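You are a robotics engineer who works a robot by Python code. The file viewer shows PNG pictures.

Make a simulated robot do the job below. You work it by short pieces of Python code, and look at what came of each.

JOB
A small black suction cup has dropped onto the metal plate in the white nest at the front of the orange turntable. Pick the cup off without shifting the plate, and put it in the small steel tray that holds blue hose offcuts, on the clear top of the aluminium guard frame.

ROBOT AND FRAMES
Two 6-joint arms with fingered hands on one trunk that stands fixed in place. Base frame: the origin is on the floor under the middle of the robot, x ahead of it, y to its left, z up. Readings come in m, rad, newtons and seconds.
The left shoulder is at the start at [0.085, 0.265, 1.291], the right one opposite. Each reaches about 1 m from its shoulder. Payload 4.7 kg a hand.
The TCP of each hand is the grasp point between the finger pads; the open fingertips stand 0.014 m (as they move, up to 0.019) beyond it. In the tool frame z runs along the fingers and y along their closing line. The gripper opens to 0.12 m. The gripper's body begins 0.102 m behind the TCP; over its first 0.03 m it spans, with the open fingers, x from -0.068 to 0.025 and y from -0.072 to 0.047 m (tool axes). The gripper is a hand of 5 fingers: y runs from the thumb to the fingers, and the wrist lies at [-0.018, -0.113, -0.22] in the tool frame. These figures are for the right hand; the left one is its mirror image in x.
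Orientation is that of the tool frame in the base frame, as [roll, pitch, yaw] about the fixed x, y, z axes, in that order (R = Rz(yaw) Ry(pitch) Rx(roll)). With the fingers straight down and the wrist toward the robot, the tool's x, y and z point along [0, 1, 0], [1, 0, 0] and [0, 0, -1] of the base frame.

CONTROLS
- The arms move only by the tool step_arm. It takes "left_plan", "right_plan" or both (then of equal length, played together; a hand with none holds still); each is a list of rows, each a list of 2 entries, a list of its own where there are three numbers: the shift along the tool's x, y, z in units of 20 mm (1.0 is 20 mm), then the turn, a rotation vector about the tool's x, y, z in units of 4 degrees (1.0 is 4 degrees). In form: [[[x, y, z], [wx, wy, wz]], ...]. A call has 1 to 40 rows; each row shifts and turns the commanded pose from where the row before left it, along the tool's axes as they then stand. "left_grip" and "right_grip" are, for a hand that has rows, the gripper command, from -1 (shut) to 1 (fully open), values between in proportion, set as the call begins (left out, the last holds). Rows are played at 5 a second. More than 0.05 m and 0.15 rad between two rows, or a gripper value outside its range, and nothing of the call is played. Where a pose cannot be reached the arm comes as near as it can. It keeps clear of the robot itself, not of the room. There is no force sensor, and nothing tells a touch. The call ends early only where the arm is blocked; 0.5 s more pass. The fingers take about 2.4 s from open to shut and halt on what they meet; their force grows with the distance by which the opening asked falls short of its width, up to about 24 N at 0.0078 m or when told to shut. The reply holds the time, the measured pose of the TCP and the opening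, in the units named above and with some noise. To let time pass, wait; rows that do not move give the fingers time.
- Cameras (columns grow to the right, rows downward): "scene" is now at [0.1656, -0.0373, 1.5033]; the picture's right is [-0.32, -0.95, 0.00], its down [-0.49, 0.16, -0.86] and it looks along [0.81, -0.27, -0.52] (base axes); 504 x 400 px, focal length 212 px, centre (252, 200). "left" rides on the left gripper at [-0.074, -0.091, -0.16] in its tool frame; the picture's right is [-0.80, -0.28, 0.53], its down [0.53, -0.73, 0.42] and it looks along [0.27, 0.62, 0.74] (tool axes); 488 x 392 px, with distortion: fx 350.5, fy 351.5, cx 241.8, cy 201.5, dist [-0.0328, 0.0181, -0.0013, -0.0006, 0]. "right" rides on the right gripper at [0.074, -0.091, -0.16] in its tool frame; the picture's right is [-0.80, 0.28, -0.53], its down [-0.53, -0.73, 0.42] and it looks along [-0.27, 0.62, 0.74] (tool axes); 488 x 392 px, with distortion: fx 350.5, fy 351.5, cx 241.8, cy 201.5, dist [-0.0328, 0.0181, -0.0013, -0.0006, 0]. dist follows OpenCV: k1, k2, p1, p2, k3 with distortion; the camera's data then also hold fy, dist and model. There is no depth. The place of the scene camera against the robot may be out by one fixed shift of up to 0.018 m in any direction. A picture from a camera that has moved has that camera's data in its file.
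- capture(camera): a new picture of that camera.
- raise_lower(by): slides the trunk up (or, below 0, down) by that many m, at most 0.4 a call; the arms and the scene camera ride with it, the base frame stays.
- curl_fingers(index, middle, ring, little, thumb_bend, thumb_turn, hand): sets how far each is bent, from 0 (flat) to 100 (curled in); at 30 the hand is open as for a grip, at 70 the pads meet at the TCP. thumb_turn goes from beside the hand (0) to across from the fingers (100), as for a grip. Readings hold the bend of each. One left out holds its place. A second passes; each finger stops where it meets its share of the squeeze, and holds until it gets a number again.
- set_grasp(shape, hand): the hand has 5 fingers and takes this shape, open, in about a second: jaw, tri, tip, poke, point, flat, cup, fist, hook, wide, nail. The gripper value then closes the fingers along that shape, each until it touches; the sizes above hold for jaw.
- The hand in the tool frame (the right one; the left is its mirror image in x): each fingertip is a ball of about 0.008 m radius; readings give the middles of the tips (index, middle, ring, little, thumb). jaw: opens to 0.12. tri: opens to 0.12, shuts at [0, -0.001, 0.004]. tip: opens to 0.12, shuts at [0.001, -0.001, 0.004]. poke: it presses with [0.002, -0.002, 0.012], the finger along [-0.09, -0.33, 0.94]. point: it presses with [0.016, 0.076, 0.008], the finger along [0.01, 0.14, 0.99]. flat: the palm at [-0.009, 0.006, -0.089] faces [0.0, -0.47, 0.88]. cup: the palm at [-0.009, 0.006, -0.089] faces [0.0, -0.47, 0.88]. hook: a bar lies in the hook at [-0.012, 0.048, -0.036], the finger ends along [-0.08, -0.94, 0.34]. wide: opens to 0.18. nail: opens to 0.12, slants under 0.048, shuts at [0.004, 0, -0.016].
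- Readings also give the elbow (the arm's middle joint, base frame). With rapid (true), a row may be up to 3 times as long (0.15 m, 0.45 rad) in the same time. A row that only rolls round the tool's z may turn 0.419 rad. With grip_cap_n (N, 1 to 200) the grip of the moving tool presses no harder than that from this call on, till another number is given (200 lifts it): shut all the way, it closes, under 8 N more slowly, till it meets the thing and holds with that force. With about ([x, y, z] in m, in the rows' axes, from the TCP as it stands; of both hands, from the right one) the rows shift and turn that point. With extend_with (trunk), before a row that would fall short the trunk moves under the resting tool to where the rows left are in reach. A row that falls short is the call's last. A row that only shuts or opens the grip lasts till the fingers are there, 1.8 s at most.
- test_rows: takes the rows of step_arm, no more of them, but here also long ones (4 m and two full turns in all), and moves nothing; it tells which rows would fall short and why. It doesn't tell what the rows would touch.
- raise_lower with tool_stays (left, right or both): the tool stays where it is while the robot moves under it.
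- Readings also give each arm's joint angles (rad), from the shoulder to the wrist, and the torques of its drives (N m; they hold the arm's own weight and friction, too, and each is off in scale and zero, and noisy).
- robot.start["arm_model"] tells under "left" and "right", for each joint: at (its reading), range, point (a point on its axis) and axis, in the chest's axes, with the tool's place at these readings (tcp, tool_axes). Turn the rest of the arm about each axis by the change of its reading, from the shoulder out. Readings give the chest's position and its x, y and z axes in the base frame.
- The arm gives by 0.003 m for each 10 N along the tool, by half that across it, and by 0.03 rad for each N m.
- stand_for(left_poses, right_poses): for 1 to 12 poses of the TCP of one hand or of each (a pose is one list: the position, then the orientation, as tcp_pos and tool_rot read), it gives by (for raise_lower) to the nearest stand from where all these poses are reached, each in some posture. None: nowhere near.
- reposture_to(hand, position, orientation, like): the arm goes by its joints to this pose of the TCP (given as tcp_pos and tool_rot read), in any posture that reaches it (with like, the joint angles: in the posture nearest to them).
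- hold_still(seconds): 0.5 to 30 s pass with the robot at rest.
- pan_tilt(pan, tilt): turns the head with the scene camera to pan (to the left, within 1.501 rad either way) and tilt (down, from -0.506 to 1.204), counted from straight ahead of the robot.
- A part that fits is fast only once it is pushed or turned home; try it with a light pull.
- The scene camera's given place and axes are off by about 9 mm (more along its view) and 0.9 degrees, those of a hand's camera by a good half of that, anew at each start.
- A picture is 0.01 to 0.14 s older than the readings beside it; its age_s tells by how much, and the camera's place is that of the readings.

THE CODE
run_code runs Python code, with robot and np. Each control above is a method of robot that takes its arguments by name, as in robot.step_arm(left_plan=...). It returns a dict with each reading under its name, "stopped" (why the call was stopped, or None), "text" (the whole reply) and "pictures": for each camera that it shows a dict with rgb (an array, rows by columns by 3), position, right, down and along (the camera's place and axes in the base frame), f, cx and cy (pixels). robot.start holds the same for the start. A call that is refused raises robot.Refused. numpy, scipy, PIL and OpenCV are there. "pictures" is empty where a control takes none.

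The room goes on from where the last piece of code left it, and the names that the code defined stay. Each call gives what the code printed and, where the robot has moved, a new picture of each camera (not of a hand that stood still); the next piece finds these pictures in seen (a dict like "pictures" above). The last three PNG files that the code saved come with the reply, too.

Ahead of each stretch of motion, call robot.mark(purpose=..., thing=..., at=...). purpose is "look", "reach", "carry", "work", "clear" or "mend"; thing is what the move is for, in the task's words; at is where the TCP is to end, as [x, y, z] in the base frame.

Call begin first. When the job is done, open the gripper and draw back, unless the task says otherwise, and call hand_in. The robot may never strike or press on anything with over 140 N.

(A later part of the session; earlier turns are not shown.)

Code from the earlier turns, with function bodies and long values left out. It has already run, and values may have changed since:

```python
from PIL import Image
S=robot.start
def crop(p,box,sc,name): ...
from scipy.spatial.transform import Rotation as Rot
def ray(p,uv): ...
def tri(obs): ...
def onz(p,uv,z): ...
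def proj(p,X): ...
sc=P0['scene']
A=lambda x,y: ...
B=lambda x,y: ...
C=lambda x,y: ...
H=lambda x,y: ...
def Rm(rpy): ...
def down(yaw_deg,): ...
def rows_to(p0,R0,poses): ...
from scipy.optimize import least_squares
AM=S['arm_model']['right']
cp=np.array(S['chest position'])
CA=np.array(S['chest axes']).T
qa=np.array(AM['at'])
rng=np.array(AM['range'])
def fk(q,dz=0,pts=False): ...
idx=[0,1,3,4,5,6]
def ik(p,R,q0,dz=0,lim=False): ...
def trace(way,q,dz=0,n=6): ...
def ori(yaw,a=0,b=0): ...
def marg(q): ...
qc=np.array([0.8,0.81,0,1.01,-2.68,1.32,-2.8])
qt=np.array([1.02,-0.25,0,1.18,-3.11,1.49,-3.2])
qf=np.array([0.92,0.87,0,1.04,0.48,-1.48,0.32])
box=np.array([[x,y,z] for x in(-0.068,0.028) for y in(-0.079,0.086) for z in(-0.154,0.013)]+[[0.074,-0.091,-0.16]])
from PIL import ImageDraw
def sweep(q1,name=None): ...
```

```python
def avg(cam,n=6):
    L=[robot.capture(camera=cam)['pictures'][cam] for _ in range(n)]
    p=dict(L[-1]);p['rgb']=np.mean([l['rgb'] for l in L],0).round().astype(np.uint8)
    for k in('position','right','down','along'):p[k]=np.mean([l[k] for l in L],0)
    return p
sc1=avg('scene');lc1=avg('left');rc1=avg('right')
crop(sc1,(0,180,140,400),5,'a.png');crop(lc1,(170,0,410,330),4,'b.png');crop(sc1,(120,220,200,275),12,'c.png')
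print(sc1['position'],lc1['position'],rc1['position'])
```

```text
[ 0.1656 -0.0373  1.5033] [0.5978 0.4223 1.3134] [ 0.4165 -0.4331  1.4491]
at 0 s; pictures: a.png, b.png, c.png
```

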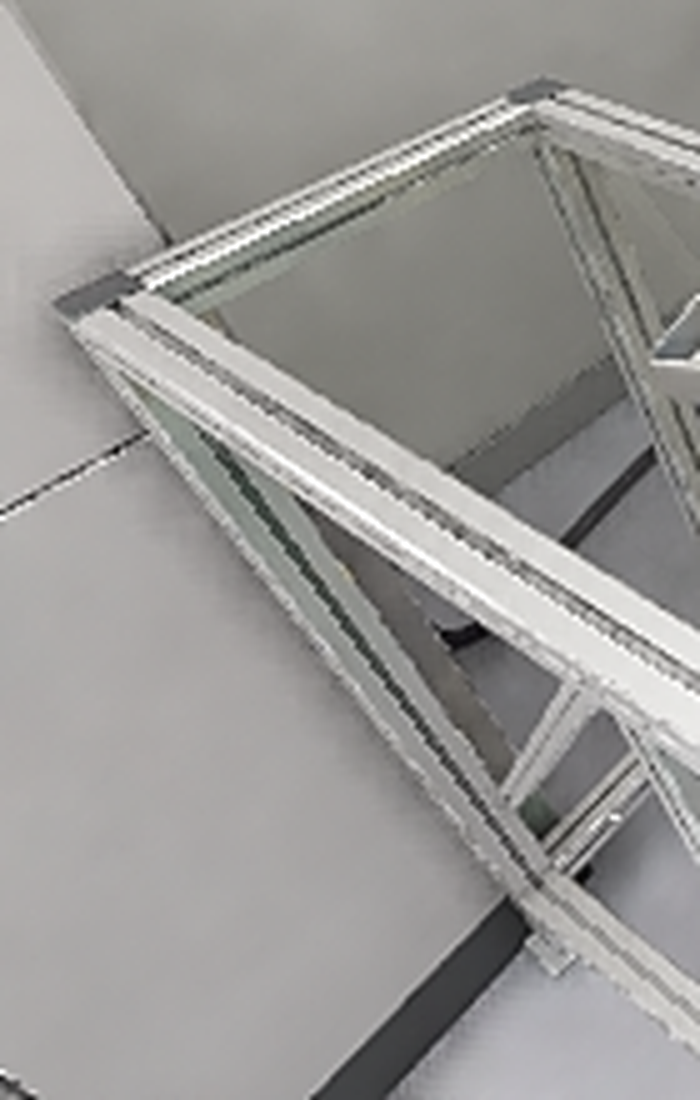

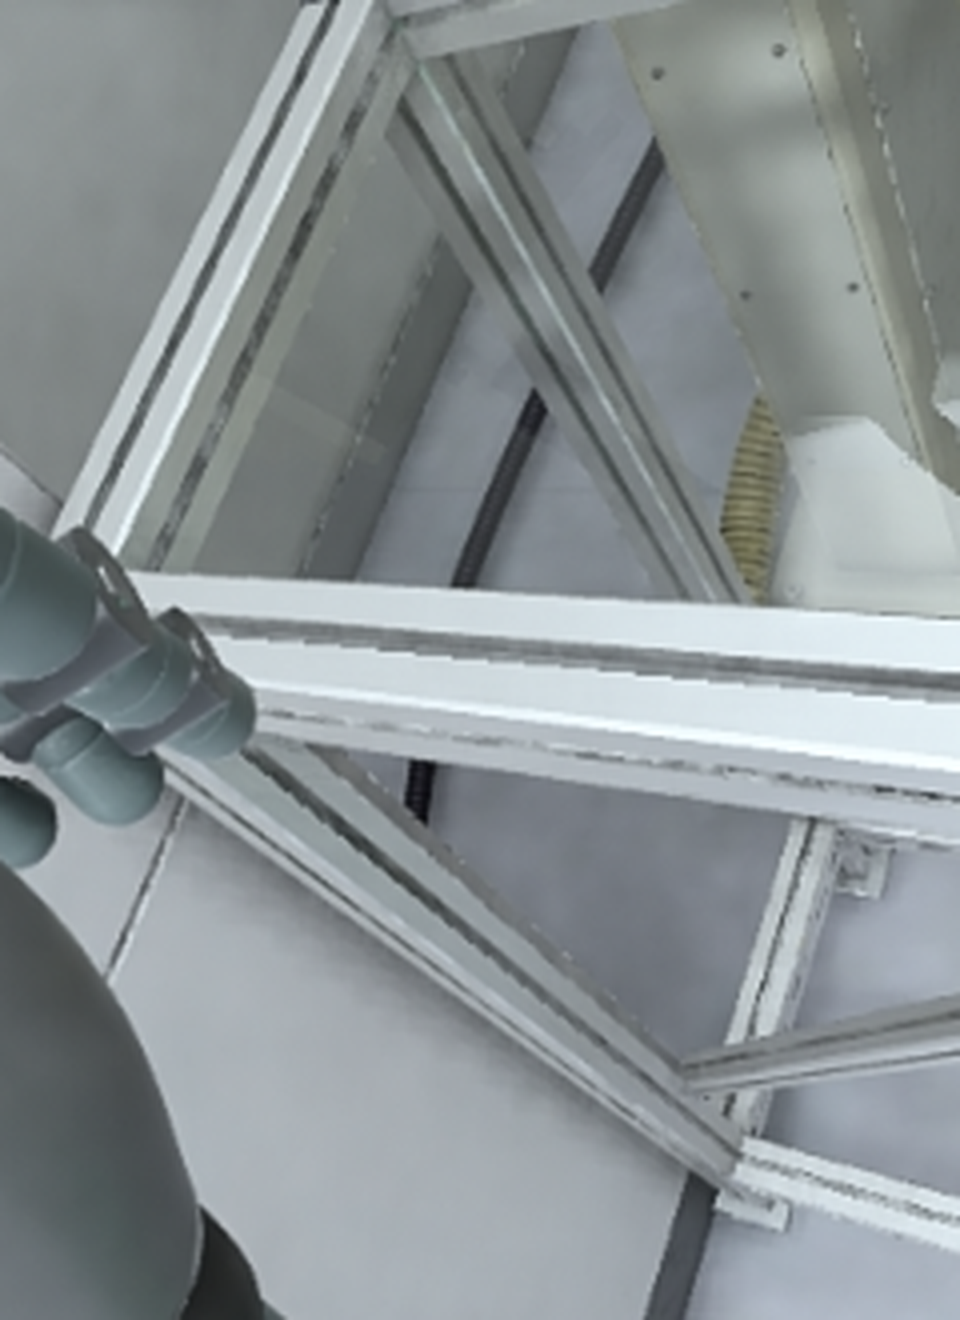

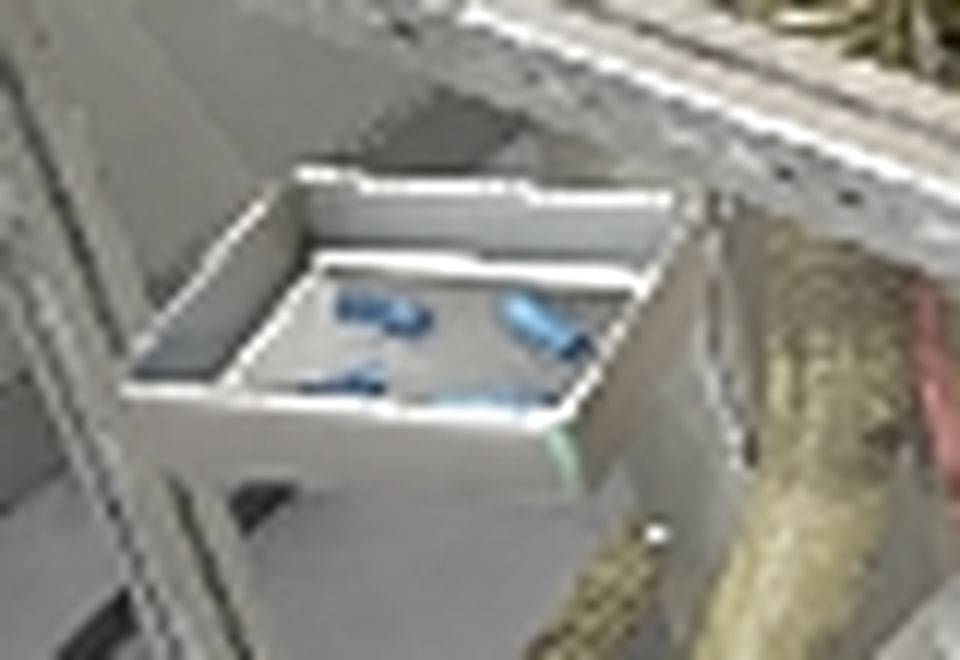

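```python
a_=lambda x,y:(x/5-.5,180+y/5-.5);b_=lambda x,y:(170+x/4-.5,y/4-.5);c_=lambda x,y:(120+x/12-.5,220+y/12-.5)
print('inner far corner bottom',tri([(sc1,a_(540,140)),(lc1,b_(415,62))]))
print('foot',tri([(sc1,a_(560,975)),(lc1,b_(785,1230))]))
print('inner near top',tri([(sc1,a_(143,290)),(lc1,b_(122,570))]))
print('brace',tri([(sc1,a_(507,800)),(lc1,b_(685,1075))]))
for z in (0.96,0.98,1.0,1.02):
    L=[onz(lc1,b_(*q),z) for q in [(55,530),(305,5),(122,550),(378,0),(140,572),(950,620),(260,690),(950,745)]]
    Sx=[onz(sc1,a_(*q),z) for q in [(130,272),(510,97),(145,292),(525,108),(150,292),(695,625),(85,322),(695,705)]]
    n1=np.array([1,1,0])/2**.5;n2=np.array([1,-1,0])/2**.5
    print(z,'left ',np.round([x@n1 for x in L[:4]],3),np.round([x@n2 for x in L[4:]],3))
    print(z,'scene',np.round([x@n1 for x in Sx[:4]],3),np.round([x@n2 for x in Sx[4:]],3))
for z in (1.0,1.03):
    T=[onz(sc1,c_(*q),z) for q in [(122,388),(298,175),(703,200),(560,420)]];print(z,np.array(T),np.mean(T,0),[np.linalg.norm(T[i]-T[i-1]) for i in range(4)])
for z in (0.97,0.98,1.0): print(onz(sc1,c_(577,497),z))
```

```text
inner far corner bottom (array([1.2385, 0.3636, 0.9344]), [0.013, 0.013])
foot (array([ 1.0072,  0.6243, -0.1538]), [0.0068, 0.0068])
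inner near top (array([1.0388, 0.5813, 0.9602]), [0.0089, 0.0089])
brace (array([1.0696, 0.5979, 0.149 ]), [0.011, 0.011])
0.96 left  [1.21  1.215 1.161 1.164] [0.333 0.331 0.286 0.294]
0.96 scene [1.167 1.165 1.127 1.131] [0.317 0.316 0.279 0.286]
0.98 left  [1.182 1.187 1.137 1.139] [0.321 0.319 0.277 0.284]
0.98 scene [1.127 1.125 1.089 1.093] [0.311 0.31  0.274 0.281]
1.0 left  [1.155 1.159 1.112 1.114] [0.309 0.308 0.268 0.275]
1.0 scene [1.088 1.086 1.051 1.054] [0.304 0.303 0.269 0.276]
1.02 left  [1.127 1.131 1.087 1.089] [0.297 0.296 0.259 0.265]
1.02 scene [1.048 1.046 1.013 1.016] [0.298 0.297 0.264 0.27 ]
1.0 [[0.7698 0.1806 1.    ]
 [0.8505 0.1437 1.    ]
 [0.8001 0.0284 1.    ]
 [0.7198 0.0677 1.    ]] [0.7851 0.1051 1.    ] [np.float64(0.12349220880511587), np.float64(0.08873888554721025), np.float64(0.1257812634363676), np.float64(0.08947579452341664)]
1.03 [[0.7338 0.1676 1.03  ]
 [0.8097 0.1329 1.03  ]
 [0.7623 0.0245 1.03  ]
 [0.6868 0.0615 1.03  ]] [0.7481 0.0966 1.03  ] [np.float64(0.11613125854850256), np.float64(0.08344946260579099), np.float64(0.11828387042406674), np.float64(0.08414244694602238)]
[0.7211 0.0693 0.97  ]
[0.7107 0.0673 0.98  ]
[0.6899 0.0633 1.    ]
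at 0 s; pictures: none, as the robot has not moved
```

```python
def tips(r,h='right'):
    return np.array(r[h+'_tcp_pos'])+np.array(r[h+'_fingertips'])@Rm(r[h+'_tool_rot']).T
def overlay(p,X,box,s,name,rad=0.008):
    im=Image.fromarray(p['rgb']).crop(box);im=im.resize((im.width*s,im.height*s),Image.LANCZOS);d=ImageDraw.Draw(im)
    for x,u in zip(np.atleast_2d(X),proj(p,X)):
        r=p['f']*rad/((x-p['position'])@p['along'])*s
        a=(u[0]+.5-box[0])*s;b=(u[1]+.5-box[1])*s
        d.ellipse([a-r,b-r,a+r,b+r],outline='red');d.ellipse([a-1.5,b-1.5,a+1.5,b+1.5],fill='red')
    im.save(name)
overlay(sc1,tips(S),(360,130,460,210),10,'a.png')
overlay(rc1,tips(S),(170,150,370,392),4,'b.png')
overlay(lc1,tips(S,'left'),(130,130,330,392),4,'c.png')
print(proj(sc1,tips(S)),proj(rc1,tips(S)),proj(lc1,tips(S,'left')))
```

```text
[[366.7923 165.9655]
 [372.6952 165.1872]
 [378.6501 162.9003]
 [386.9327 154.6513]
 [417.2064 188.0696]] [[260.3791 183.9392]
 [283.0699 200.0318]
 [308.2038 211.9349]
 [349.7903 214.6855]
 [197.5302 410.3704]] [[226.3418 184.0613]
 [205.5052 200.4538]
 [178.4133 211.2175]
 [137.5617 214.1843]
 [291.1192 407.2201]]
at 0 s; pictures: a.png, b.png, c.png
```

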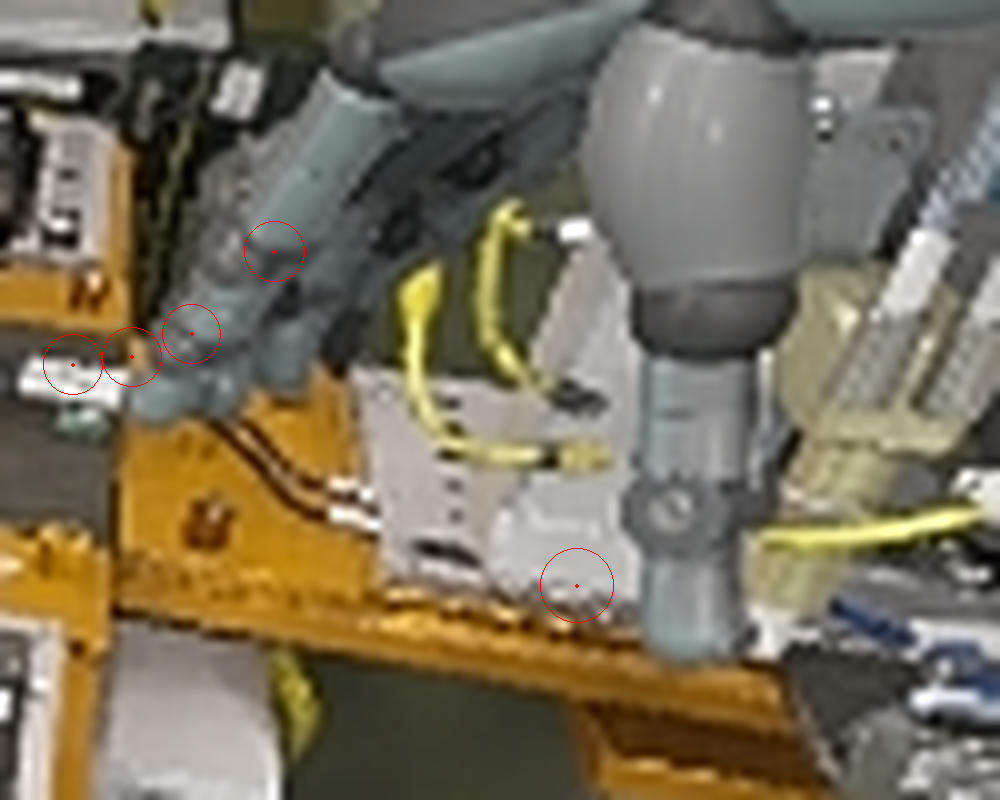

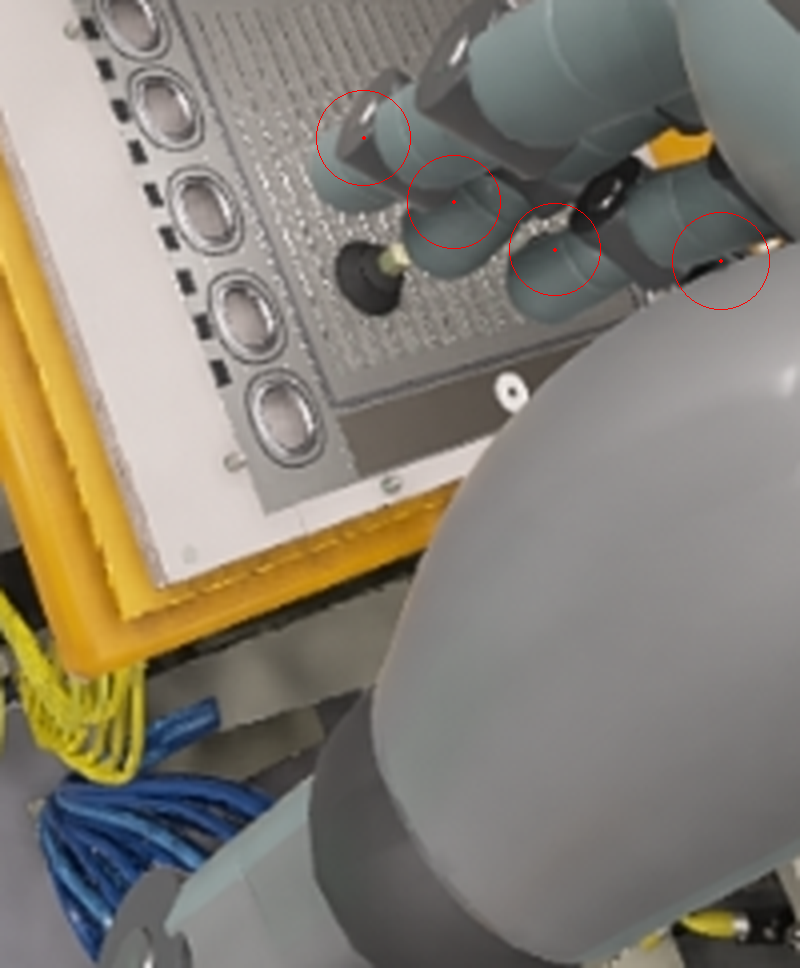

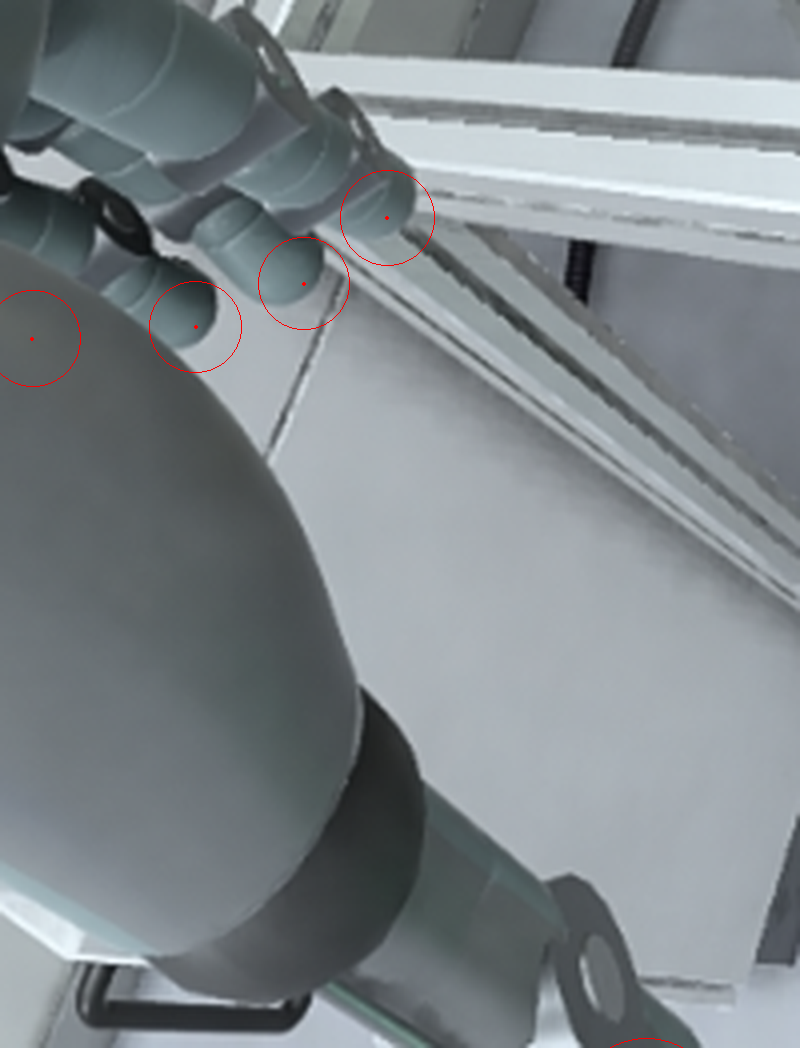

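```python
def corr(p,c):
    Rc=np.array([p['right'],p['down'],p['along']]).T
    U,_,Vt=np.linalg.svd(Rc);Rc=U@Vt
    R2=Rc@Rot.from_rotvec(c[3:]).as_matrix()
    o=dict(p);o['position']=np.array(p['position'])+Rc@c[:3];o['right'],o['down'],o['along']=R2.T
    return o
cams={'s':(sc1,'s'),'r':(rc1,'r'),'l':(lc1,'l')}
sig={'s':[.009,.009,.012,.011,.011,.011],'r':[.0035,.0035,.005,.007,.007,.007],'l':[.0035,.0035,.005,.007,.007,.007]}
f_=lambda o,s,x,y:(o[0]+x/s-.5,o[1]+y/s-.5)
tr=tips(S);tl=tips(S,'left')
known=[('s',tr[i],f_((360,130),10,*u),1.0) for i,u in((0,(160,392)),(1,(220,385)),(2,(283,358)),(4,(692,618)))]
known+=[('r',tr[i],f_((170,150),4,*u),1.5) for i,u in((0,(358,166)),(1,(451,232)),(2,(553,277)))]
known+=[('l',tl[i],f_((130,130),4,*u),1.5) for i,u in((0,(369,194)),(1,(277,258)),(2,(171,302)))]
pts={'cup':[('s',A(541,484)),('r',B(561,597))],'stem':[('s',A(545,458)),('r',B(597,568))],
'screwFR':[('s',A(661,638)),('r',B(337,942))],'screwFL':[('s',A(200,513)),('r',B(40,117))],'disc':[('s',A(646,470)),('r',B(740,740))],'discL':[('s',A(340,345)),('r',B(664,163))],'blk':[('s',A(296,412)),('r',B(433,163))],
'bs1':[('s',A(78,398)),('r',H(226,58))],'bs2':[('s',A(153,308)),('r',H(395,88))],'btop':[('s',A(224,203)),('r',H(552,88))],
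'farbot':[('s',a_(540,140)),('l',b_(415,62))],'foot':[('s',a_(560,975)),('l',b_(785,1230))],'neartop':[('s',a_(143,290)),('l',b_(122,570))],'brace':[('s',a_(507,800)),('l',b_(685,1075))]}
def BA(cams,known,pts,extra,spx=0.8):
    names=list(pts);ck=list(sig)
    X0=np.array([tri([(cams[c][0],u) for c,u in pts[n]])[0] for n in names])
    def un(x): return {k:x[6*i:6*i+6] for i,k in enumerate(ck)},dict(zip(names,x[6*len(ck):].reshape(-1,3)))
    def f(x):
        c,X=un(x);cc={k:corr(p,c[g]) for k,(p,g) in cams.items()}
        r=[c[k]/sig[k] for k in ck]
        r+=[(proj(cc[k],P)[0]-u)/s for k,P,u,s in known]
        r+=[(proj(cc[k],X[n])[0]-u)/spx for n in names for k,u in pts[n]]
        r.append(np.array(extra(X)))
        return np.concatenate(r)
    s=least_squares(f,np.r_[np.zeros(6*len(ck)),X0.ravel()],loss='soft_l1',x_scale=0.01)
    c,X=un(s.x);sd=un(np.sqrt(np.diag(np.linalg.inv(s.jac.T@s.jac))))[1]
    print('cost',s.cost,'max',np.abs(s.fun).max())
    for k in c:print(k,c[k])
    for n in names:print(n,X[n],sd[n])
    return c,X
ex=lambda X:[(X['foot'][2]-0.003)/0.005,(X['screwFR'][2]-X['screwFL'][2])/.001,(X['disc'][2]-X['discL'][2])/.002,(X['blk'][2]-X['screwFL'][2])/.002,(X['disc'][2]-X['screwFL'][2])/.004]
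cc,X=BA(cams,known,pts,ex)
scC=corr(sc1,cc['s'])
zt=X['neartop'][2]
print([onz(scC,C(*q),zt) for q in [(78,277),(430,110),(1005,318),(735,700)]])
for z in (zt+0.02,zt+0.03):
    T=[onz(scC,c_(*q),z) for q in [(122,388),(298,175),(703,200),(560,420)]];print(z,np.array(T),np.mean(T,0),[np.linalg.norm(T[i]-T[i-1]) for i in range(4)])
```

```text
cost 6.942925084080324 max 1.7432302540829003
s [-0.0157 -0.0043  0.0059  0.0088 -0.0067  0.0032]
r [ 0.0004 -0.0037  0.0007  0.004   0.0012 -0.0039]
l [ 0.0024  0.0027 -0.0003 -0.0061  0.0064 -0.0006]
cup [ 0.8217 -0.6556  0.9668] [0.0097 0.0073 0.0107]
stem [ 0.8246 -0.6558  0.9887] [0.0097 0.0072 0.0102]
screwFR [ 0.6573 -0.622   0.9581] [0.0049 0.0052 0.0079]
screwFL [ 0.8814 -0.4001  0.9581] [0.0083 0.0034 0.0079]
disc [ 0.8186 -0.7533  0.9585] [0.0079 0.0083 0.0085]
discL [ 1.0872 -0.641   0.9584] [0.0131 0.0074 0.0087]
blk [ 0.9894 -0.5402  0.9581] [0.0103 0.0052 0.0081]
bs1 [ 0.8491 -0.2857  1.0988] [0.0087 0.0032 0.0069]
bs2 [ 0.9516 -0.385   1.0963] [0.0108 0.0033 0.0071]
btop [ 1.0707 -0.4981  1.1234] [0.0148 0.005  0.0076]
farbot [1.2017 0.3653 0.9601] [0.0148 0.0045 0.0083]
foot [0.9535 0.5926 0.0024] [0.0087 0.0086 0.005 ]
neartop [0.9883 0.5598 1.0002] [0.016  0.0057 0.0122]
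brace [1.0142 0.571  0.2685] [0.0125 0.0086 0.0222]
[array([0.9937, 0.5886, 1.0002]), array([1.2337, 0.3619, 1.0002]), array([ 0.6801, -0.1831,  1.0002]), array([0.4488, 0.0456, 1.0002])]
1.020238695697868 [[0.7704 0.1916 1.0202]
 [0.8501 0.1561 1.0202]
 [0.8004 0.0433 1.0202]
 [0.7212 0.0812 1.0202]] [0.7855 0.118  1.0202] [np.float64(0.12088607561334656), np.float64(0.08724973442934669), np.float64(0.12329228715867886), np.float64(0.08779281464270836)]
1.030238695697868 [[0.7581 0.1871 1.0302]
 [0.8362 0.1524 1.0302]
 [0.7875 0.0419 1.0302]
 [0.7099 0.079  1.0302]] [0.7729 0.1151 1.0302] [np.float64(0.11838694330747415), np.float64(0.08544598135948457), np.float64(0.12074341015742125), np.float64(0.08597783423091279)]
at 0 s; pictures: none, as the robot has not moved
```

```python
for a,b in ((0,25),(0,30),(10,25),(5,30)):
    print('a,b',a,b)
    trace([([0.79,-0.64,1.07],ori(55,a,b)),([0.82,-0.656,0.985],ori(55,a,b)),([0.82,-0.656,1.04],ori(55,a,b)),([0.72,-0.45,1.09],ori(68,a-10,b)),([0.68,-0.27,1.10],ori(80,a-15,b+5)),([0.69,-0.08,1.10],ori(95,a-10,b+5)),([0.76,0.08,1.09],ori(108,a,b)),([0.78,0.117,1.02],ori(108,a,b))],qa)
```

```text
a,b 0 25
[ 0.79 -0.64  1.07] [ 0.74  0.96  1.09 -2.26  1.22 -2.57] 0.0  elbow [ 0.34 -0.58  1.15] wrist [ 0.63 -0.66  1.26]
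[ 0.82 -0.66  0.98] [ 0.79  0.86  0.79 -2.27  1.03 -2.77] 0.0  elbow [ 0.37 -0.55  1.14] wrist [ 0.66 -0.68  1.18]
[ 0.82 -0.66  1.04] [ 0.83  0.9   0.85 -2.28  1.12 -2.72] 0.0  elbow [ 0.37 -0.56  1.16] wrist [ 0.66 -0.68  1.23]
[ 0.72 -0.45  1.09] [ 0.51  0.9   1.83 -2.36  1.32 -2.29] 0.0  elbow [ 0.28 -0.58  1.08] wrist [ 0.54 -0.5   1.26]
[ 0.68 -0.27  1.1 ] [ 0.53  0.59  2.11 -2.49  1.46 -2.31] 0.0  elbow [ 0.32 -0.48  1.  ] wrist [ 0.5  -0.37  1.25]
[ 0.69 -0.08  1.1 ] [ 0.72  0.13  1.97 -2.65  1.69 -2.57] 0.0  elbow [ 0.39 -0.28  0.99] wrist [ 0.56 -0.22  1.26]
[0.76 0.08 1.09] [ 1.04 -0.09  1.35 -2.74  1.6  -2.78] 0.0  elbow [ 0.45 -0.16  1.08] wrist [ 0.69 -0.06  1.28]
[0.78 0.12 1.02] [ 1.01 -0.15  1.16 -2.8   1.4  -2.84] 0.0  elbow [ 0.43 -0.14  1.07] wrist [ 0.71 -0.02  1.21]
a,b 0 30
[ 0.79 -0.64  1.07] [ 0.71  0.98  1.08 -2.17  1.16 -2.56] 0.0  elbow [ 0.33 -0.59  1.15] wrist [ 0.63 -0.68  1.25]
[ 0.82 -0.66  0.98] [ 0.77  0.88  0.77 -2.16  0.98 -2.79] 0.0  elbow [ 0.36 -0.56  1.14] wrist [ 0.66 -0.69  1.17]
[ 0.82 -0.66  1.04] [ 0.81  0.92  0.84 -2.18  1.07 -2.73] 0.0  elbow [ 0.36 -0.57  1.16] wrist [ 0.66 -0.69  1.22]
[ 0.72 -0.45  1.09] [ 0.48  0.93  1.81 -2.29  1.22 -2.27] 0.0  elbow [ 0.27 -0.59  1.08] wrist [ 0.54 -0.51  1.25]
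[ 0.68 -0.27  1.1 ] [ 0.5   0.63  2.09 -2.41  1.36 -2.28] 0.0  elbow [ 0.3 -0.5  1. ] wrist [ 0.5  -0.38  1.24]
[ 0.69 -0.08  1.1 ] [ 0.69  0.17  1.96 -2.55  1.61 -2.53] 0.0  elbow [ 0.38 -0.3   0.98] wrist [ 0.56 -0.23  1.25]
[0.76 0.08 1.09] [ 1.02 -0.06  1.35 -2.66  1.56 -2.74] 0.0  elbow [ 0.45 -0.17  1.08] wrist [ 0.69 -0.07  1.27]
[0.78 0.12 1.02] [ 1.   -0.13  1.15 -2.71  1.36 -2.83] 0.0  elbow [ 0.43 -0.15  1.07] wrist [ 0.71 -0.04  1.2 ]
a,b 10 25
[ 0.79 -0.64  1.07] [ 0.88  0.94  0.86 -2.25  1.35 -2.66] 0.0  elbow [ 0.37 -0.57  1.19] wrist [ 0.66 -0.68  1.28]
[ 0.82 -0.66  0.98] [ 1.02  0.85  0.38 -2.27  1.1  -2.94] 0.0  elbow [ 0.42 -0.53  1.21] wrist [ 0.69 -0.7   1.19]
[ 0.82 -0.66  1.04] [ 1.03  0.89  0.5  -2.29  1.21 -2.86] 0.0  elbow [ 0.41 -0.54  1.22] wrist [ 0.69 -0.7   1.25]
[ 0.72 -0.45  1.09] [ 0.6   0.89  1.71 -2.26  1.47 -2.31] 0.0  elbow [ 0.31 -0.57  1.1 ] wrist [ 0.57 -0.51  1.28]
[ 0.68 -0.27  1.1 ] [ 0.61  0.61  2.03 -2.38  1.61 -2.26] 0.0  elbow [ 0.34 -0.48  1.03] wrist [ 0.53 -0.37  1.27]
[ 0.69 -0.08  1.1 ] [ 0.8   0.16  1.88 -2.58  1.81 -2.49] 0.0  elbow [ 0.41 -0.29  1.02] wrist [ 0.59 -0.22  1.28]
[0.76 0.08 1.09] [ 1.14 -0.06  1.18 -2.69  1.68 -2.73] 0.0  elbow [ 0.47 -0.16  1.12] wrist [ 0.72 -0.05  1.3 ]
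[0.78 0.12 1.02] [ 1.14 -0.12  0.96 -2.74  1.47 -2.79] 0.0  elbow [ 0.46 -0.14  1.12] wrist [ 0.74 -0.01  1.23]
a,b 5 30
[ 0.79 -0.64  1.07] [ 0.77  0.97  0.99 -2.15  1.24 -2.59] 0.0  elbow [ 0.34 -0.58  1.16] wrist [ 0.64 -0.69  1.26]
[ 0.82 -0.66  0.98] [ 0.86  0.87  0.63 -2.16  1.04 -2.84] 0.0  elbow [ 0.38 -0.55  1.16] wrist [ 0.67 -0.7   1.18]
[ 0.82 -0.66  1.04] [ 0.89  0.91  0.7  -2.18  1.14 -2.77] 0.0  elbow [ 0.38 -0.56  1.18] wrist [ 0.67 -0.7   1.23]
[ 0.72 -0.45  1.09] [ 0.52  0.92  1.76 -2.23  1.3  -2.27] 0.0  elbow [ 0.28 -0.59  1.09] wrist [ 0.55 -0.52  1.26]
[ 0.68 -0.27  1.1 ] [ 0.54  0.64  2.06 -2.36  1.43 -2.25] 0.0  elbow [ 0.32 -0.5   1.02] wrist [ 0.52 -0.38  1.25]
[ 0.69 -0.08  1.1 ] [ 0.73  0.18  1.92 -2.53  1.68 -2.48] 0.0  elbow [ 0.39 -0.3   1.  ] wrist [ 0.57 -0.23  1.26]
[0.76 0.08 1.09] [ 1.07 -0.05  1.27 -2.63  1.61 -2.71] 0.0  elbow [ 0.46 -0.17  1.1 ] wrist [ 0.71 -0.07  1.28]
[0.78 0.12 1.02] [ 1.05 -0.11  1.07 -2.69  1.41 -2.79] 0.0  elbow [ 0.45 -0.15  1.09] wrist [ 0.73 -0.03  1.21]
at 0 s; pictures: none, as the robot has not moved
```

```python
from scipy.interpolate import CubicSpline
from scipy.spatial.transform import RotationSpline
cmd=[np.array(S['right_tcp_pos']),Rm(S['right_tool_rot'])]
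def path(way,n,ease=True):
    Ps=np.array([cmd[0]]+[np.array(w[0],float) for w in way]);Rs=Rot.from_matrix([cmd[1]]+[w[1] for w in way])
    d=np.r_[0,np.cumsum(np.linalg.norm(np.diff(Ps,axis=0),axis=1)+1e-6)];d/=d[-1]
    u=np.linspace(0,1,n+1)[1:]
    if ease:
        v=np.minimum(1,np.minimum(np.arange(1,n+1),np.arange(n,0,-1))/3.5);u=np.cumsum(v)/v.sum();u[-1]=1
    cs=CubicSpline(d,Ps,bc_type='natural');rs=RotationSpline(d,Rs)
    return list(zip(cs(u),rs(u).as_matrix()))
last=S
def test(poses):
    rows=rows_to(cmd[0],cmd[1],poses)
    print('max step',max(np.linalg.norm(r[0]) for r in rows)*.02,max(np.linalg.norm(r[1]) for r in rows)*np.radians(4))
    t=robot.test_rows(right_plan=rows)['text'];print(t);return t
def go(poses,**kw):
    global last
    r=robot.step_arm(right_plan=rows_to(cmd[0],cmd[1],poses),**kw)
    cmd[0],cmd[1]=np.array(poses[-1][0]),poses[-1][1];last=r
    show(r);return r
def show(r):
    print('stopped',r['stopped'],'t',r['clock'])
    print('tcp',r['right_tcp_pos'],'err',np.array(r['right_tcp_pos'])-cmd[0],'rot err',Rot.from_matrix(cmd[1].T@Rm(r['right_tool_rot'])).as_rotvec())
    for k in('right_width','right_bend','right_fingertips','right_joint angles','right_joint torques','right_elbow','chest position'):print(k,r.get(k))
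RG=ori(55,0,27)
pre=np.array([0.80,-0.66,1.075])
pl=path([(pre,RG)],14)
t=test(pl)
if 'short' not in t.split('\n')[0] or 'no row' in t:
    robot.mark(purpose='reach',thing='black suction cup',at=pre.tolist())
    r=robot.set_grasp(shape='tip',hand='right');print(r['right_fingertips'],r['right_bend'])
    r=go(pl,right_grip=0.0)
```

```text
max step 0.03451626575344601 0.06711513402491748
every row is in reach
right fingertips at the last pose, as now bent (base frame): [[0.857, -0.694, 1.075], [0.847, -0.708, 1.065], [0.837, -0.725, 1.061], [0.82, -0.746, 1.072], [0.741, -0.621, 1.073]]
[[-0.0003, 0.0643, 0.0057], [-0.0113, -0.0049, -0.0493], [-0.0308, -0.0089, -0.0633], [-0.0436, -0.0107, -0.0666], [0.0001, -0.0691, 0.0022]] [32.0, 90.0, 94.0, 92.0, 31.0, 97.0]
stopped None t 5.1
tcp [0.7983, -0.6629, 1.0753] err [-0.0017 -0.0029  0.0003] rot err [ 0.0031 -0.0022 -0.001 ]
right_width 0.0599
right_bend [50.0, 93.0, 95.0, 96.0, 50.0, 100.0]
right_fingertips [[0.0, 0.0392, 0.0039], [-0.0116, -0.0046, -0.0565], [-0.0305, -0.0075, -0.0658], [-0.0442, -0.0108, -0.0736], [0.0006, -0.0392, 0.0048]]
right_joint angles [0.78, 0.984, 0.0, 0.983, -2.196, 1.183, -2.649]
right_joint torques [25.9, 21.73, 0.41, 7.78, 0.3, -1.34, 0.23]
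right_elbow [0.342, -0.5858, 1.1706]
chest position [0.0063, -0.0009, 1.2852]
at 5 s; pictures: scene, right
```

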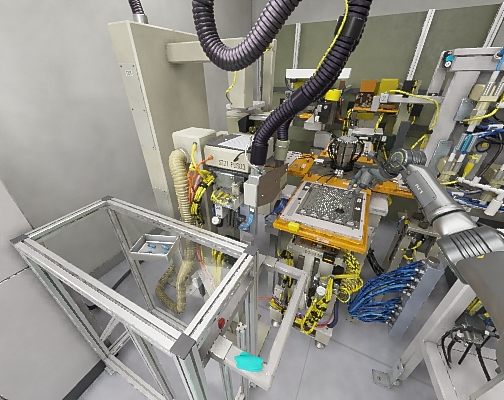

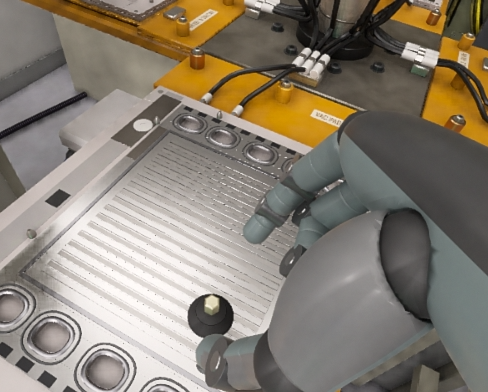

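```python
rc2=avg('right');sc2=avg('scene',3);r2=last
crop(rc2,(175,280,255,392),9,'a.png');overlay(rc2,tips(r2),(0,0,488,392),3,'b.png');crop(rc1,(240,195,290,240),16,'c.png')
print(rc2['position'],proj(corr(rc2,cc['r']),[X['cup'],X['stem'],X['discL'],X['blk']]))
```

```text
[ 0.7197 -0.6169  1.2519] [[208.9936 317.6432]
 [209.2628 303.8539]
 [142.3484 123.3038]
 [ 57.4494 196.2271]]
at 5 s; pictures: a.png, b.png, c.png
```

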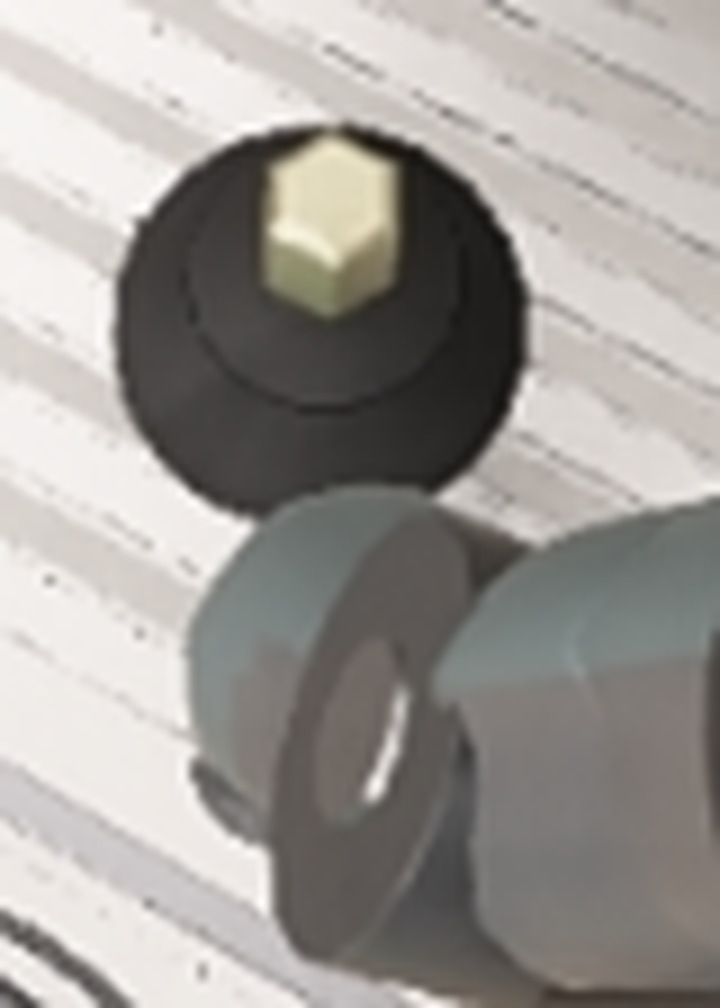

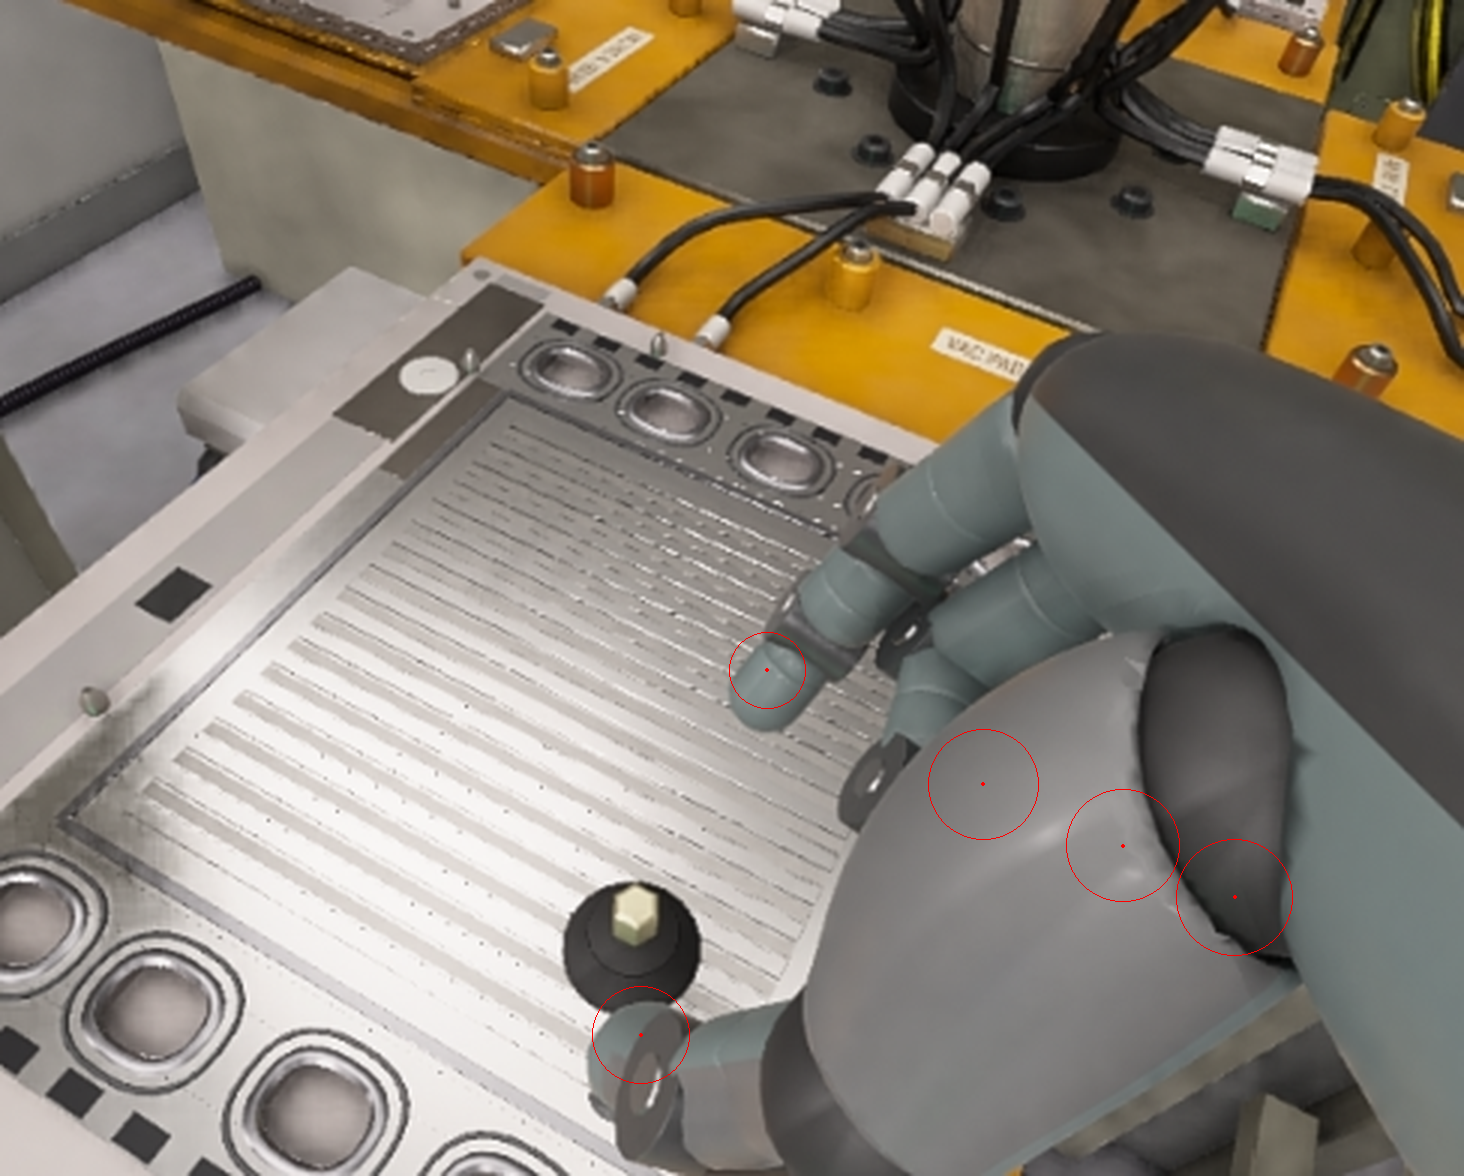

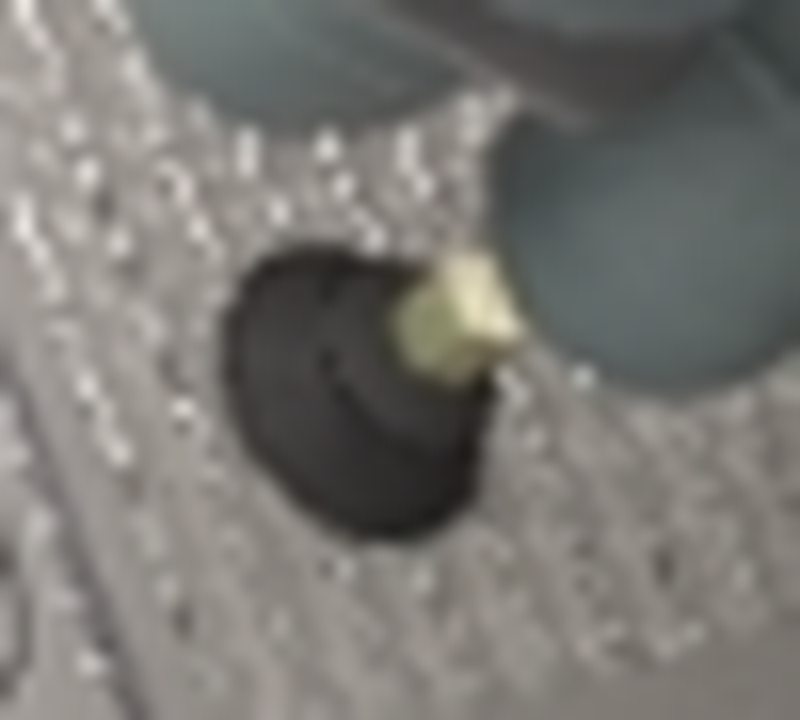

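```python
cams['r2']=(rc2,'r')
t2=tips(r2)
T3=lambda x,y:f_((0,0),3,x,y)
known2=known+[('r2',t2[0],T3(766,695),1.5),('r2',t2[4],T3(636,1052),2.5)]
pts['cup']=[('s',A(541,484)),('r',f_((240,195),16,352,395)),('r2',f_((175,280),9,321,328))]
pts['stem']=[('s',A(545,456)),('r',f_((240,195),16,482,298)),('r2',f_((175,280),9,333,195))]
pts['discL']=[('s',A(340,345)),('r',B(664,163)),('r2',T3(429,375))]
pts['blk']=[('s',A(296,412)),('r',B(433,163)),('r2',T3(174,594))]
pts['screwBL']=[('r',B(744,122)),('r2',T3(482,274))]
pts['sealFL']=[('r',B(312,238)),('r2',T3(62,824))]
pts['port1']=[('r',B(265,275)),('r2',T3(22,922))]
pts['port2']=[('r',B(305,387)),('r2',T3(153,1012))]
pts['port3']=[('r',B(357,513)),('r2',T3(316,1112))]
pts['pinL']=[('r',B(362,187)),('r2',T3(93,701))]
ex2=lambda X:ex(X)+[(X['screwBL'][2]-X['screwFL'][2])/.001,(X['cup'][0]-X['stem'][0])/.0005,(X['cup'][1]-X['stem'][1])/.0005]
cc,X=BA(cams,known2,pts,ex2)
```

```text
cost 9.282702361944628 max 1.9079149619021931
s [-0.0172 -0.0047  0.0046  0.0078 -0.0059  0.0036]
r [ 0.0005 -0.0039 -0.0019  0.0033 -0.0005 -0.0049]
l [ 0.0026  0.0025 -0.0003 -0.0073  0.0059 -0.0003]
cup [ 0.8247 -0.6571  0.9604] [0.0019 0.0011 0.0037]
stem [ 0.8249 -0.6571  0.9898] [0.0019 0.0011 0.0036]
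screwFR [ 0.6557 -0.6211  0.9587] [0.0024 0.0024 0.0036]
screwFL [ 0.8797 -0.3987  0.9587] [0.0043 0.002  0.0035]
disc [ 0.8173 -0.7523  0.959 ] [0.0039 0.0033 0.0042]
discL [ 1.0851 -0.6394  0.9589] [0.0055 0.0018 0.0043]
blk [ 0.9873 -0.5386  0.9588] [0.0035 0.0016 0.0034]
bs1 [ 0.8474 -0.2842  1.0998] [0.007  0.0026 0.0056]
bs2 [ 0.9498 -0.3835  1.0972] [0.0088 0.002  0.0056]
btop [ 1.0687 -0.4965  1.1243] [0.0124 0.0032 0.0062]
farbot [1.2004 0.3659 0.9605] [0.0136 0.0041 0.0077]
foot [0.9525 0.5938 0.0024] [0.0082 0.0076 0.005 ]
neartop [0.9859 0.5592 1.0019] [0.0137 0.0054 0.0104]
brace [1.013  0.5718 0.2694] [0.012  0.0081 0.0219]
screwBL [ 1.1527 -0.6738  0.9587] [0.0054 0.0021 0.0036]
sealFL [ 0.9041 -0.508   0.9622] [0.0029 0.0018 0.0037]
port1 [ 0.8769 -0.4986  0.9604] [0.0025 0.0017 0.0034]
port2 [ 0.8424 -0.5314  0.9601] [0.0023 0.0015 0.0035]
port3 [ 0.8055 -0.5692  0.9606] [0.002  0.0013 0.0036]
pinL [ 0.945  -0.5156  0.9631] [0.0034 0.0018 0.004 ]
at 5 s; pictures: none, as the robot has not moved
```

```python
rc2C=corr(rc2,cc['r'])
V=np.array([onz(rc2C,f_((175,280),9,*u),X['stem'][2]) for u in [(333,128),(398,165),(397,228),(333,262),(268,228),(270,165)]])
c=V.mean(0);print(c,np.linalg.norm(V-c,axis=1),np.degrees(np.arctan2(*(V-c)[:,[1,0]].T)))
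def circ(c,r,z,n=40,ph=0): return np.array([[c[0]+r*np.cos(t+ph),c[1]+r*np.sin(t+ph),z] for t in np.linspace(0,2*np.pi,n+1)])
def drawl(p,Ls,box,s,name):
    im=Image.fromarray(p['rgb']).crop(box);im=im.resize((im.width*s,im.height*s),Image.LANCZOS);d=ImageDraw.Draw(im)
    for L in Ls: d.line([tuple((u+.5-box[:2])*s) for u in proj(p,L)],fill='red')
    im.save(name)
cup=X['stem'].copy();z0=X['cup'][2]
def model(c,z0): return [circ(c,.019,z0),circ(c,.012,z0+.012),circ(c,.0066,z0+.018,6,np.radians(-22)),circ(c,.0066,z0+.0295,6,np.radians(-22))]
drawl(rc2C,model(cup,z0),(175,280,255,350),10,'a.png');drawl(corr(rc1,cc['r']),model(cup,z0),(240,195,290,240),16,'b.png')
for y in (38,42):
    R_=ori(y,0,27);G=np.r_[cup[:2],z0+.0255]-R_@[0.0005,0,0.004]
    trace([(G+[0,0,.03],R_),(G,R_)],np.array(last['right_joint angles']))
print([robot.capture(camera='right')['right_tcp_pos'] for _ in range(3)])
```

```text
[ 0.8252 -0.6572  0.9898] [0.0063 0.0064 0.0063 0.006  0.0064 0.0063] [ -15.1873  -79.3483 -133.7387  164.3805  101.8373   47.471 ]
[ 0.82 -0.66  1.02] [ 0.75  0.86  1.01 -2.55  1.12 -2.28] 0.0  elbow [ 0.36 -0.55  1.13] wrist [ 0.66 -0.64  1.21]
[ 0.82 -0.66  0.99] [ 0.73  0.83  0.98 -2.56  1.07 -2.29] 0.0  elbow [ 0.35 -0.55  1.11] wrist [ 0.66 -0.64  1.18]
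[ 0.82 -0.66  1.02] [ 0.76  0.87  0.97 -2.47  1.1  -2.38] 0.0  elbow [ 0.36 -0.56  1.13] wrist [ 0.66 -0.65  1.21]
[ 0.82 -0.66  0.99] [ 0.74  0.85  0.94 -2.48  1.05 -2.39] 0.0  elbow [ 0.35 -0.55  1.12] wrist [ 0.66 -0.65  1.18]
Traceback (most recent call last):
  File "code15", line 16, in <module>
    print([robot.capture(camera='right')['right_tcp_pos'] for _ in range(3)])
           ~~~~~~~~~~~~~~~~~~~~~~~~~~~~~^^^^^^^^^^^^^^^^^
KeyError: 'right_tcp_pos'
at 5 s; pictures: a.png, b.png
```

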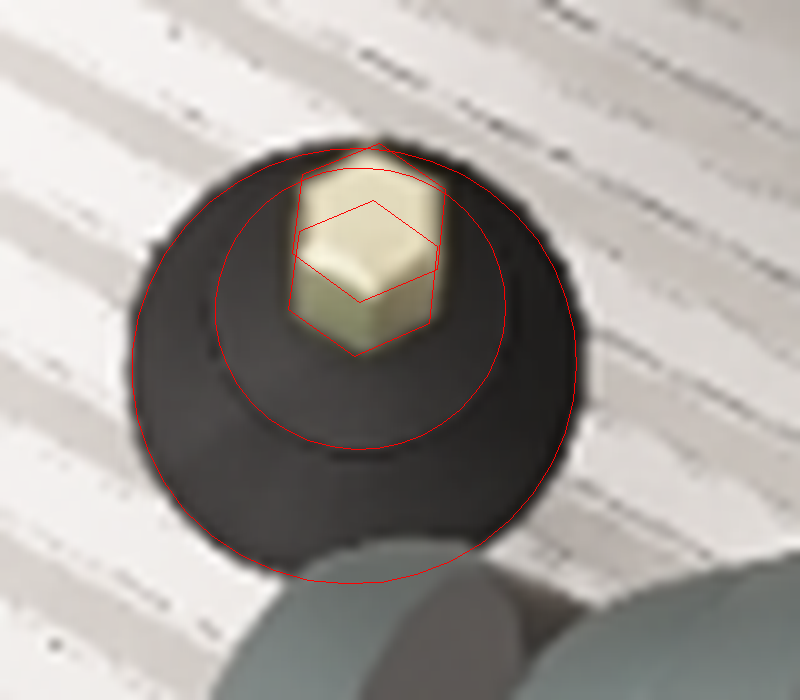

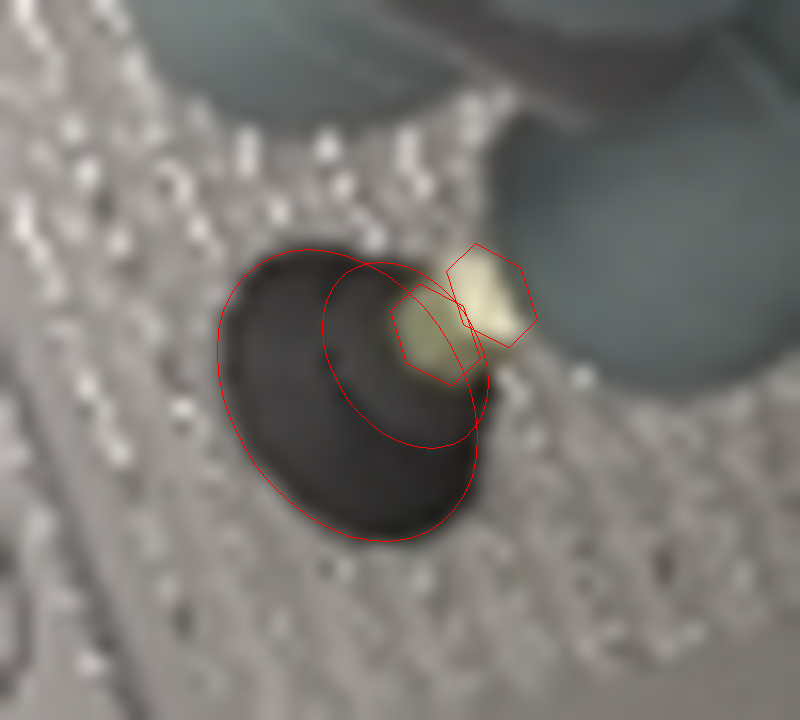

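```python
RG=ori(44,0,27)
off=np.array(last['right_tcp_pos'])-cmd[0]
G=np.r_[cup[:2],z0+.0255]-RG@[0.0005,0,0.004]
up=G+[0,0,0.022]
pl=path([(G+[-0.004,0,0.045]-off,ori(47,0,27)),(up-off,RG)],8)
t=test(pl)
if 'every row' in t:
    robot.mark(purpose='reach',thing='black suction cup',at=G.tolist())
    r=go(pl,right_grip=0.034/0.06-1)
    r3=last;rc3=avg('right',4);rc3C=corr(rc3,cc['r'])
    t3=tips(r3)
    drawl(rc3C,model(cup,z0),(180,220,310,340),8,'a.png');overlay(rc3C,t3[[0,4]],(180,220,310,340),8,'b.png')
    print(t3[[0,4]],t3[[0,4]].mean(0))
```

```text
max step 0.012805876438959155 0.039199677155194124
every row is in reach
right fingertips at the last pose, as now bent (base frame): [[0.85, -0.684, 1.008], [0.793, -0.678, 1.056], [0.776, -0.691, 1.057], [0.763, -0.701, 1.056], [0.796, -0.628, 1.008]]
stopped None t 7.2
tcp [0.8221, -0.6577, 1.0116] err [-0.0028 -0.002   0.0007] rot err [ 0.0025  0.0038 -0.0018]
right_width 0.0337
right_bend [58.0, 93.0, 95.0, 96.0, 59.0, 100.0]
right_fingertips [[0.0001, 0.0248, 0.0052], [-0.01, -0.0047, -0.0553], [-0.0298, -0.0085, -0.066], [-0.0442, -0.0108, -0.0736], [-0.0002, -0.0258, 0.0029]]
right_joint angles [0.742, 0.88, 0.0, 0.979, -2.428, 1.087, -2.419]
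right_joint torques [27.49, 20.86, 0.24, 8.9, -0.15, -1.53, 0.1]
right_elbow [0.3491, -0.5609, 1.1294]
chest position [0.0065, -0.0008, 1.2852]
[[ 0.8411 -0.6738  1.007 ]
 [ 0.8049 -0.6384  1.009 ]] [ 0.823  -0.6561  1.008 ]
at 7 s; pictures: scene, right, a.png, b.png
```

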